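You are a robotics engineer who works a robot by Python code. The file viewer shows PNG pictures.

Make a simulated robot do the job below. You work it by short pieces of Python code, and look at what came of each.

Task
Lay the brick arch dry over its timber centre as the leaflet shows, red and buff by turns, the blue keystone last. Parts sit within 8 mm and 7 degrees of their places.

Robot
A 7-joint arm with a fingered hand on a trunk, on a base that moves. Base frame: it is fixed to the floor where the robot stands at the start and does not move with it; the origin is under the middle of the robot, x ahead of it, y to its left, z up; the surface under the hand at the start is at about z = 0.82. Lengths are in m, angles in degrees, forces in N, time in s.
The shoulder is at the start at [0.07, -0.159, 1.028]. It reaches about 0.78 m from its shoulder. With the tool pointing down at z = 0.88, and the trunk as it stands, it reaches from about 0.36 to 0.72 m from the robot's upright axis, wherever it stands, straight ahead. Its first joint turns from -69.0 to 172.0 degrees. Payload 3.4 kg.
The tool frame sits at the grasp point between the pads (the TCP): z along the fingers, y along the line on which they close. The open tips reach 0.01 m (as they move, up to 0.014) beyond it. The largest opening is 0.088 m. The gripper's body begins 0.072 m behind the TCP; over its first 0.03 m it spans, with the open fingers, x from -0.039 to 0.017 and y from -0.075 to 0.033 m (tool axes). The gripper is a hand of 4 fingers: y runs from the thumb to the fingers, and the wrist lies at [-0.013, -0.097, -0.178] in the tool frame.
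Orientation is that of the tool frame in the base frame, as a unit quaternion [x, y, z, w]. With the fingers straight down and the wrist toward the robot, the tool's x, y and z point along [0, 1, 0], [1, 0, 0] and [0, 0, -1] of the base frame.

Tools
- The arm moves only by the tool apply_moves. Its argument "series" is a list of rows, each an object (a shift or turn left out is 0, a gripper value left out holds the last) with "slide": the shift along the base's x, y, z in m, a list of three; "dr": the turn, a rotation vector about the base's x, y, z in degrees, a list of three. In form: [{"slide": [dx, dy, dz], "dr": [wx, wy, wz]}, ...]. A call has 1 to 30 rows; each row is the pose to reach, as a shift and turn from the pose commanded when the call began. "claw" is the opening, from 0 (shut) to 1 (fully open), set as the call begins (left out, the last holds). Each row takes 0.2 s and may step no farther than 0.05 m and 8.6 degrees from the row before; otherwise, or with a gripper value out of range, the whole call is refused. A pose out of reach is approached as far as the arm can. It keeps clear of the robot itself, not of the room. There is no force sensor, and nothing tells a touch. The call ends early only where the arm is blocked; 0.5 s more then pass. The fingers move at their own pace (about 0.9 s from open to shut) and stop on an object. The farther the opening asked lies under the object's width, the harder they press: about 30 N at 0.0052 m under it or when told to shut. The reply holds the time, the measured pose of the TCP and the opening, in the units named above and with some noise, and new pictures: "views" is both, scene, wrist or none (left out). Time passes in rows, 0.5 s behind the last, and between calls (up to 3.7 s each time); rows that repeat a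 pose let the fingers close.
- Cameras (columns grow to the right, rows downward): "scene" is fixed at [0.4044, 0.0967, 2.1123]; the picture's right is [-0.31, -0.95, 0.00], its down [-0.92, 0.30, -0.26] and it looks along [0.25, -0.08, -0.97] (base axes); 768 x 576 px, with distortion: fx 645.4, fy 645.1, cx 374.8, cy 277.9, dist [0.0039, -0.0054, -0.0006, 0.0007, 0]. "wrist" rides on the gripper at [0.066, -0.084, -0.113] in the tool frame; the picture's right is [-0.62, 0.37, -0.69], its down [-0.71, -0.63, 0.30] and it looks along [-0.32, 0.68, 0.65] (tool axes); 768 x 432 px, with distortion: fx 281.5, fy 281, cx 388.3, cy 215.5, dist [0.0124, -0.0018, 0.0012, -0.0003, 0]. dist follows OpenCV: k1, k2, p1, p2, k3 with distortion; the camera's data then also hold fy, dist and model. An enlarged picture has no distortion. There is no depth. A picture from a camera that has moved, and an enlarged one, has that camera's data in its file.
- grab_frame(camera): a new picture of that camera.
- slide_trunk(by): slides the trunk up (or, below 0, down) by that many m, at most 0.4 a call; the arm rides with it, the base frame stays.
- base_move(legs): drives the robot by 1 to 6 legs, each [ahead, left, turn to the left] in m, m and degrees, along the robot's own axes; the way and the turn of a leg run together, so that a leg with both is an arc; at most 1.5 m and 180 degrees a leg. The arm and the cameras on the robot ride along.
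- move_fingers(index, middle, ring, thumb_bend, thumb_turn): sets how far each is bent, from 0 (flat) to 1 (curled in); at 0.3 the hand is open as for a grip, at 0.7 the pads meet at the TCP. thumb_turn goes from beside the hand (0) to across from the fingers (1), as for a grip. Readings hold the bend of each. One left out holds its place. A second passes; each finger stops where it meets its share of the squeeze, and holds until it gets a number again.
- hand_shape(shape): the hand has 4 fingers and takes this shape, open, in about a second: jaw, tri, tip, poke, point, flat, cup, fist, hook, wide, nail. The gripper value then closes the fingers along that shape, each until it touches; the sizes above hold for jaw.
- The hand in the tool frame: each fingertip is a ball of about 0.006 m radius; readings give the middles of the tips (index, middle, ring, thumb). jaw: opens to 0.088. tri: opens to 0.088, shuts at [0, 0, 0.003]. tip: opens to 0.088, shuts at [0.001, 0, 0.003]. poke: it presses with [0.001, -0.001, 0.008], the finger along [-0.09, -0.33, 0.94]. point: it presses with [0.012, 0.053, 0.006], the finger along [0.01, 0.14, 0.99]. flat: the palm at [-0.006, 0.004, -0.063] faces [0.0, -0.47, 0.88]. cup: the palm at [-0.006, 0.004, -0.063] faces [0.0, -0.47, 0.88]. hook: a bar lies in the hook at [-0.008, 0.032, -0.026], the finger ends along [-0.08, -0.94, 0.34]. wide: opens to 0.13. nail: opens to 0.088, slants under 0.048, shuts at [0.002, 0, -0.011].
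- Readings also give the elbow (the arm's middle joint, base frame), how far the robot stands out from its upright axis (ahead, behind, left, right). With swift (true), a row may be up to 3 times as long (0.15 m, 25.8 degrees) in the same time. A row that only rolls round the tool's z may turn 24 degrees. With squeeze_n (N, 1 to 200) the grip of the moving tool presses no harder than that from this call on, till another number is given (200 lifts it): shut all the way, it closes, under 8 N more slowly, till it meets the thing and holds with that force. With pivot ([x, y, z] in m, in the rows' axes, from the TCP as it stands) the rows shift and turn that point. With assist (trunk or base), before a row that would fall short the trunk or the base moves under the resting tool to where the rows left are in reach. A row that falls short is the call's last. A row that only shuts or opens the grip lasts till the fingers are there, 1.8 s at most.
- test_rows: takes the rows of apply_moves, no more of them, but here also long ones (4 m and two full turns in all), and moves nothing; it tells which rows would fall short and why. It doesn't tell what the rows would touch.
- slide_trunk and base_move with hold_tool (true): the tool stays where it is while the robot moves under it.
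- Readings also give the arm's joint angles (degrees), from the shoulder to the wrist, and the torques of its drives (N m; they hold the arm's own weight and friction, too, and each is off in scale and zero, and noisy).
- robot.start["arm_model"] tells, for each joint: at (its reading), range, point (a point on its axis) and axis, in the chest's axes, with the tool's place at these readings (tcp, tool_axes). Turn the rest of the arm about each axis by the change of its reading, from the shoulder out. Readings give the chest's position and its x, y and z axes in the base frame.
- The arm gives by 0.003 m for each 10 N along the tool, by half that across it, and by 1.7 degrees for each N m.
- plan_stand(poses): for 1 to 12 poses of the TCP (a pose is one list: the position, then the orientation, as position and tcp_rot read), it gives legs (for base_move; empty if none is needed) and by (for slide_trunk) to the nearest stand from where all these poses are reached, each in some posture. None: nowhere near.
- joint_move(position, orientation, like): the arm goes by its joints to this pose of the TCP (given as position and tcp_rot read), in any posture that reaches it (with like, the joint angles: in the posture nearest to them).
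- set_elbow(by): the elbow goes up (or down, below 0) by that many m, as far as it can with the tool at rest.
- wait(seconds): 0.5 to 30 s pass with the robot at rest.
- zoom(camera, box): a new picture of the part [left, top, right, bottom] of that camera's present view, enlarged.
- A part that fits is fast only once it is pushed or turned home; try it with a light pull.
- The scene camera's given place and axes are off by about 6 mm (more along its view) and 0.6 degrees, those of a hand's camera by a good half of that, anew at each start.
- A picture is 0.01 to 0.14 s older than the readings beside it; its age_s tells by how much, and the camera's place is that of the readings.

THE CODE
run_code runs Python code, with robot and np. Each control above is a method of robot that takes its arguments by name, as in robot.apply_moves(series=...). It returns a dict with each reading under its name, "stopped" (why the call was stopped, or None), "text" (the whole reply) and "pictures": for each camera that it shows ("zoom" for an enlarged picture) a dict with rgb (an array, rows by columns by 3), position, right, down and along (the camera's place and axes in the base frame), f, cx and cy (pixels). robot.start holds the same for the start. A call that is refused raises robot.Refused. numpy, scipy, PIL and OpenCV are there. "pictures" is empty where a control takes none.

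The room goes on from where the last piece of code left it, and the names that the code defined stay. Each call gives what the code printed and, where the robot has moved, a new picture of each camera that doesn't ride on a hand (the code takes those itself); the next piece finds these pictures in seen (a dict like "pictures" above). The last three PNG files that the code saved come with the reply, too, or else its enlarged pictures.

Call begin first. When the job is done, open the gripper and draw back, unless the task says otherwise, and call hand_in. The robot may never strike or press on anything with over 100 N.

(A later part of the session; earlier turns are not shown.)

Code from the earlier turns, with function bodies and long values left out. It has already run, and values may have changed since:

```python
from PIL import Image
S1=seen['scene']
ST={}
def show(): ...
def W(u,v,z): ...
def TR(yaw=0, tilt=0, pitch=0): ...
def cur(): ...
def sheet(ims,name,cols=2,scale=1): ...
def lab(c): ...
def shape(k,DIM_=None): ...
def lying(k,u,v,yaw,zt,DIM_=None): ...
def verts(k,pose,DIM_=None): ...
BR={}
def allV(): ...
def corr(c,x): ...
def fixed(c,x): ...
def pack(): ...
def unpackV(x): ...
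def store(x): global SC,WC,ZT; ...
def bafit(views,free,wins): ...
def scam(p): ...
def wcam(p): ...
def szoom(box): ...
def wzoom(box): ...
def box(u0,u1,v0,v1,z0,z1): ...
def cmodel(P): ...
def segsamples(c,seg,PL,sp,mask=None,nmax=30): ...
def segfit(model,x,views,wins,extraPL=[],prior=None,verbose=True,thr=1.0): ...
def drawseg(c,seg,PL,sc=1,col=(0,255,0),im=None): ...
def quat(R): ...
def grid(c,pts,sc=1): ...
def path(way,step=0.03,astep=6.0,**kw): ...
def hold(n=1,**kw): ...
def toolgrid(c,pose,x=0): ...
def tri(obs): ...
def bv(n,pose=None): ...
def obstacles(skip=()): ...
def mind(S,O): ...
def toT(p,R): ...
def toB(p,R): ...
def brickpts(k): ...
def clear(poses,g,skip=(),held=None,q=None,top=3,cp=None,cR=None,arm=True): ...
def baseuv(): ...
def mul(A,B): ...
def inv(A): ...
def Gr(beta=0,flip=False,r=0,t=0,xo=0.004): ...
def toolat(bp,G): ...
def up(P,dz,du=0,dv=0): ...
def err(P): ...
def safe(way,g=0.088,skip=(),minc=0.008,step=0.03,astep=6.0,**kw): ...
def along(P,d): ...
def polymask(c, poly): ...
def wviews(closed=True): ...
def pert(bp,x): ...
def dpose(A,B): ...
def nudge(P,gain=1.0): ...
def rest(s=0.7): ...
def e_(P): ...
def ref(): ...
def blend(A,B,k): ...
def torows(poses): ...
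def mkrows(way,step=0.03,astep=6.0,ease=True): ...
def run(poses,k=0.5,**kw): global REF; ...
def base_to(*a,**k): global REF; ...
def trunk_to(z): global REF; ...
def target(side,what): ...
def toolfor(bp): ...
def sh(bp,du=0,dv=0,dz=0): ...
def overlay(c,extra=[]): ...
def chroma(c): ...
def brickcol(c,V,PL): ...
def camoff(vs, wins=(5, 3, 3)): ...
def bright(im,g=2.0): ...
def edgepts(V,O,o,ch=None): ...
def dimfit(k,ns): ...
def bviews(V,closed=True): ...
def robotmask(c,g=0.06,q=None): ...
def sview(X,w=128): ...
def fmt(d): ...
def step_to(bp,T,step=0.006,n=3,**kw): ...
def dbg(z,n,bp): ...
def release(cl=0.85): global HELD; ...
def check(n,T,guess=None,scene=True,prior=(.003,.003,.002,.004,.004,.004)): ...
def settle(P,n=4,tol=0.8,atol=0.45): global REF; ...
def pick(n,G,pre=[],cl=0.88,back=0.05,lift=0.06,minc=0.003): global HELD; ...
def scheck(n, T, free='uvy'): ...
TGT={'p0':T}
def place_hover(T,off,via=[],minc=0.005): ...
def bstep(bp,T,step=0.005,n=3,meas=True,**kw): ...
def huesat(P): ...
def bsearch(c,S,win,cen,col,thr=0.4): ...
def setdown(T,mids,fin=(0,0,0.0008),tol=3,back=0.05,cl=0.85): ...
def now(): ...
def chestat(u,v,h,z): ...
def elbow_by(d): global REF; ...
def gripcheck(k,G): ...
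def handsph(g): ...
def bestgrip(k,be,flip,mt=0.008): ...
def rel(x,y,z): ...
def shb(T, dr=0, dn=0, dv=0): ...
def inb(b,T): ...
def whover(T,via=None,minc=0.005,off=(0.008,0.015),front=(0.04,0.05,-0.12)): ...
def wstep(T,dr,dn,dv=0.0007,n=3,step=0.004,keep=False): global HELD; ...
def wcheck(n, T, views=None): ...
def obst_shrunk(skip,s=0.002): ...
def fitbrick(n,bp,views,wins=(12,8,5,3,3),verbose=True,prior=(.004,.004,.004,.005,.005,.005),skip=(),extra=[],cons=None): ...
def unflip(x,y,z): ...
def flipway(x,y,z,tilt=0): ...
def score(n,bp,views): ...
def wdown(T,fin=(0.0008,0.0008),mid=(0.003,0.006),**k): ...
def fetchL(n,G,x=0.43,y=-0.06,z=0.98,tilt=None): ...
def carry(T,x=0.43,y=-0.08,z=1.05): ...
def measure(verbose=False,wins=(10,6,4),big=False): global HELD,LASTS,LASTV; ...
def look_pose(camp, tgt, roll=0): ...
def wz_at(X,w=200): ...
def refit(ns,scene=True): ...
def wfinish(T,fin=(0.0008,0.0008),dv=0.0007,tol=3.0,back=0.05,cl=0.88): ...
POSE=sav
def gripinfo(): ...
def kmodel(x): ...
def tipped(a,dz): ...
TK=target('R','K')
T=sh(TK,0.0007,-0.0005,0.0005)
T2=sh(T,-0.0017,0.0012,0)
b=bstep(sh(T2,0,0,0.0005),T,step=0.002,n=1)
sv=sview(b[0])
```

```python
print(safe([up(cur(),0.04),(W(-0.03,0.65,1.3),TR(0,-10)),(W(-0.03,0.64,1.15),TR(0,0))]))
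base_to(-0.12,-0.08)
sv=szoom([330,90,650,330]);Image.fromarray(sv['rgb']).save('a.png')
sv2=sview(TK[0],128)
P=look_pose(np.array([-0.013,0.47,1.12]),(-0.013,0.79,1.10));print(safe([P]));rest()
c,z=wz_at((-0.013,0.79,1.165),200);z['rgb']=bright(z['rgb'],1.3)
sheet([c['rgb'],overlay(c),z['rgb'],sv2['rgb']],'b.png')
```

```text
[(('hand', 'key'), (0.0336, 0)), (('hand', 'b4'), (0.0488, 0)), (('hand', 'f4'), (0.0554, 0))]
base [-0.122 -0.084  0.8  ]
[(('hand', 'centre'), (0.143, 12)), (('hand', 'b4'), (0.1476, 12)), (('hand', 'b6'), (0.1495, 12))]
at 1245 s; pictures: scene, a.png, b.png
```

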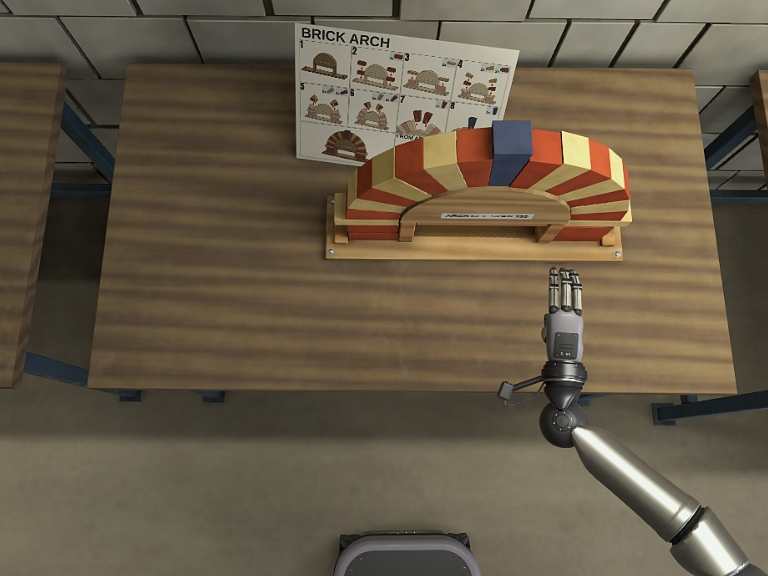

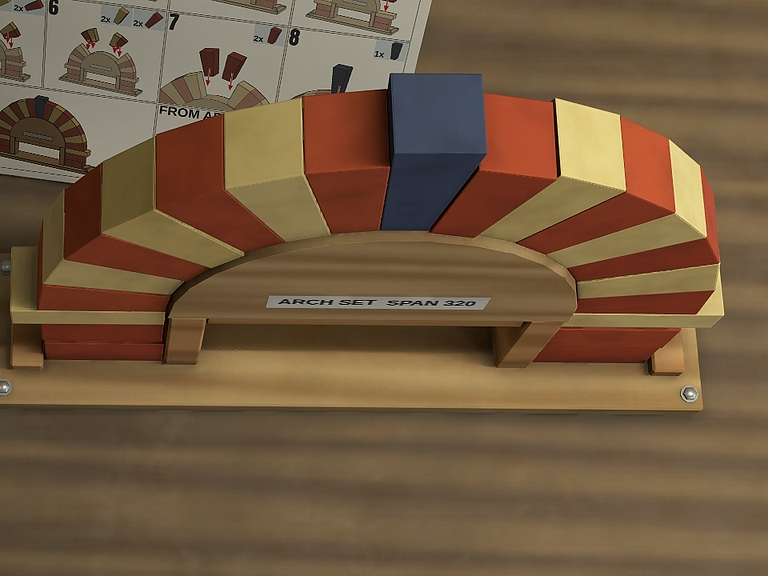

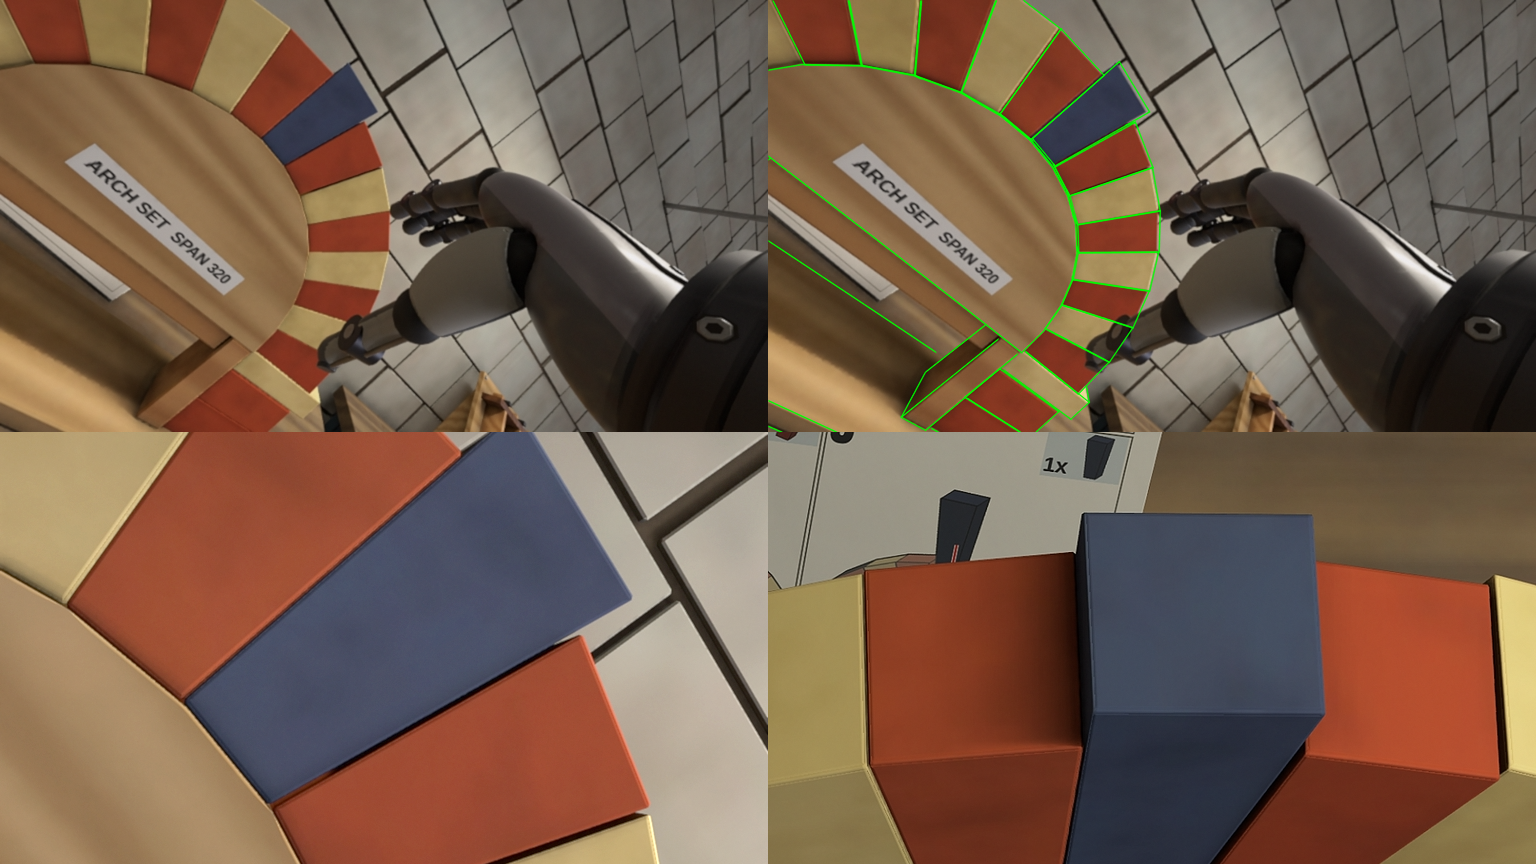

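```python
print(safe([(rel(0.45,-0.1,1.1),TR(0,0,10))],claw=1.0))
rest(10)
sav=dict(POSE)
for n in['p0','p1','p2','p3','i1','i0','f0','b0','b1','b7','f3','b3','f5','b5','f6','b6','f2','b2','f4','b4','key']:
    T_=TGT[n];sv=sview(POSE[n][0]);b0=POSE[n] if n!='key' else sh(TK,0,0,0)
    b=fitbrick(n,b0,[sv],(8,5,3),verbose=False,prior=(.003,.003,.0005,.0005,.002,.002))
    e,a=dpose(b,T_);print(n,BR[n]['col'],'%.1f mm %.1f deg'%(np.linalg.norm(e),np.linalg.norm(a)),e)
now_=robot.grab_frame(camera='scene')['pictures']['scene']['rgb']
dif=np.abs(now_.astype(int)-S1['rgb'].astype(int)).sum(2)
print('leaflet region change',dif[25:110,295:520].mean(),'table edge',dif[380:395,90:600].mean())
show()
Image.fromarray(szoom([285,15,655,292])['rgb']).save('a.png')
```

```text
[(('hand', 'centre'), (0.1543, 0)), (('hand', 'b4'), (0.1589, 0)), (('hand', 'b6'), (0.1608, 0))]
p0 r 1.6 mm 1.0 deg [ 0.3 -1.6  0. ]
p1 r 1.2 mm 0.6 deg [-1.2 -0.3 -0. ]
p2 r 1.3 mm 0.6 deg [-1.1  0.6 -0. ]
p3 r 1.5 mm 0.7 deg [ 0.2 -1.5 -0. ]
i1 y 1.4 mm 0.7 deg [-0.3 -1.4 -0.1]
i0 y 0.6 mm 0.4 deg [-0.6  0.1 -0. ]
f0 r 3.2 mm 0.7 deg [-2.9 -1.3 -0.5]
b0 r 2.0 mm 0.3 deg [ 1.9  0.5 -0.4]
b1 y 2.4 mm 0.4 deg [-2.3  0.2 -0.5]
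b7 y 2.1 mm 1.2 deg [ 2.  -0.3 -0.5]
f3 r 2.0 mm 1.0 deg [-1.4 -1.3 -0.7]
b3 r 2.9 mm 1.5 deg [ 2.8  0.6 -0.3]
f5 y 2.2 mm 1.9 deg [-1.3 -1.7 -0.5]
b5 y 2.4 mm 0.8 deg [ 2.4 -0.  -0.1]
f6 r 1.2 mm 1.1 deg [-1.1 -0.3 -0.5]
b6 r 2.5 mm 1.7 deg [ 2.4 -0.3  0.5]
f2 y 0.8 mm 1.0 deg [-0.8 -0.2  0.1]
b2 y 3.1 mm 0.8 deg [2.9 0.5 1. ]
f4 r 0.8 mm 0.2 deg [-0.7  0.3  0.1]
b4 r 2.9 mm 1.4 deg [ 1.5 -2.2  1.1]
key b 0.3 mm 0.3 deg [-0.1  0.1  0.3]
leaflet region change 19.561830065359477 table edge 13.108366013071896
tcp uvz [-0.0231  0.3669  1.1   ] gap 0.086 q [122.3, 59.4, 67.4, 137.2, 57.9, 73.5, -95.0] base uv [-0.1223 -0.0838] -17.8 chestz 1.2116
at 1258 s; pictures: scene, a.png
```

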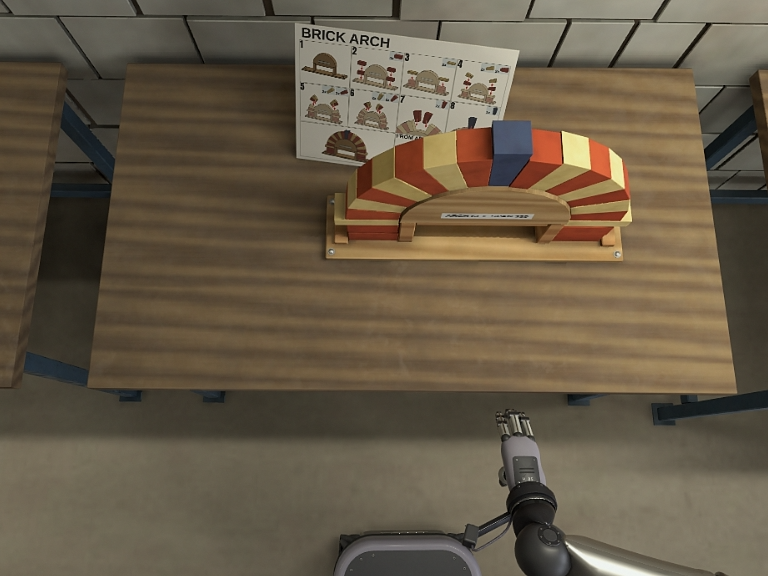

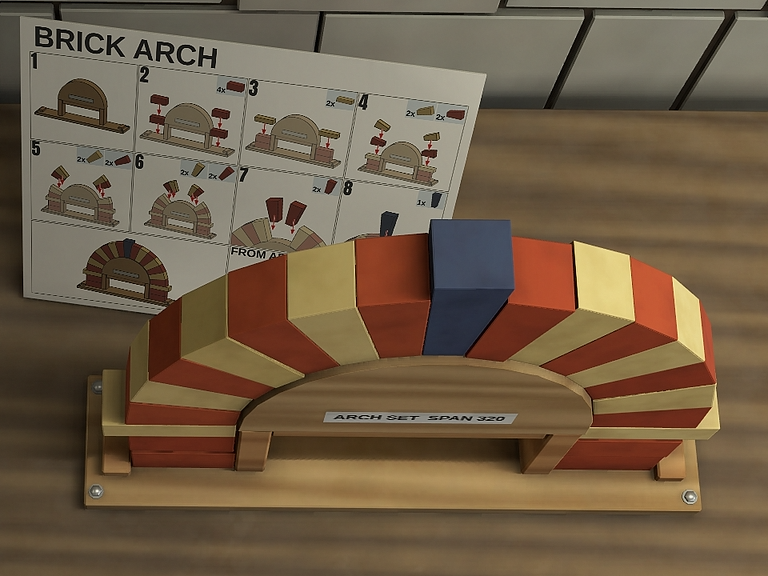

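Request:
hand_in()

```text
Handed in.
```

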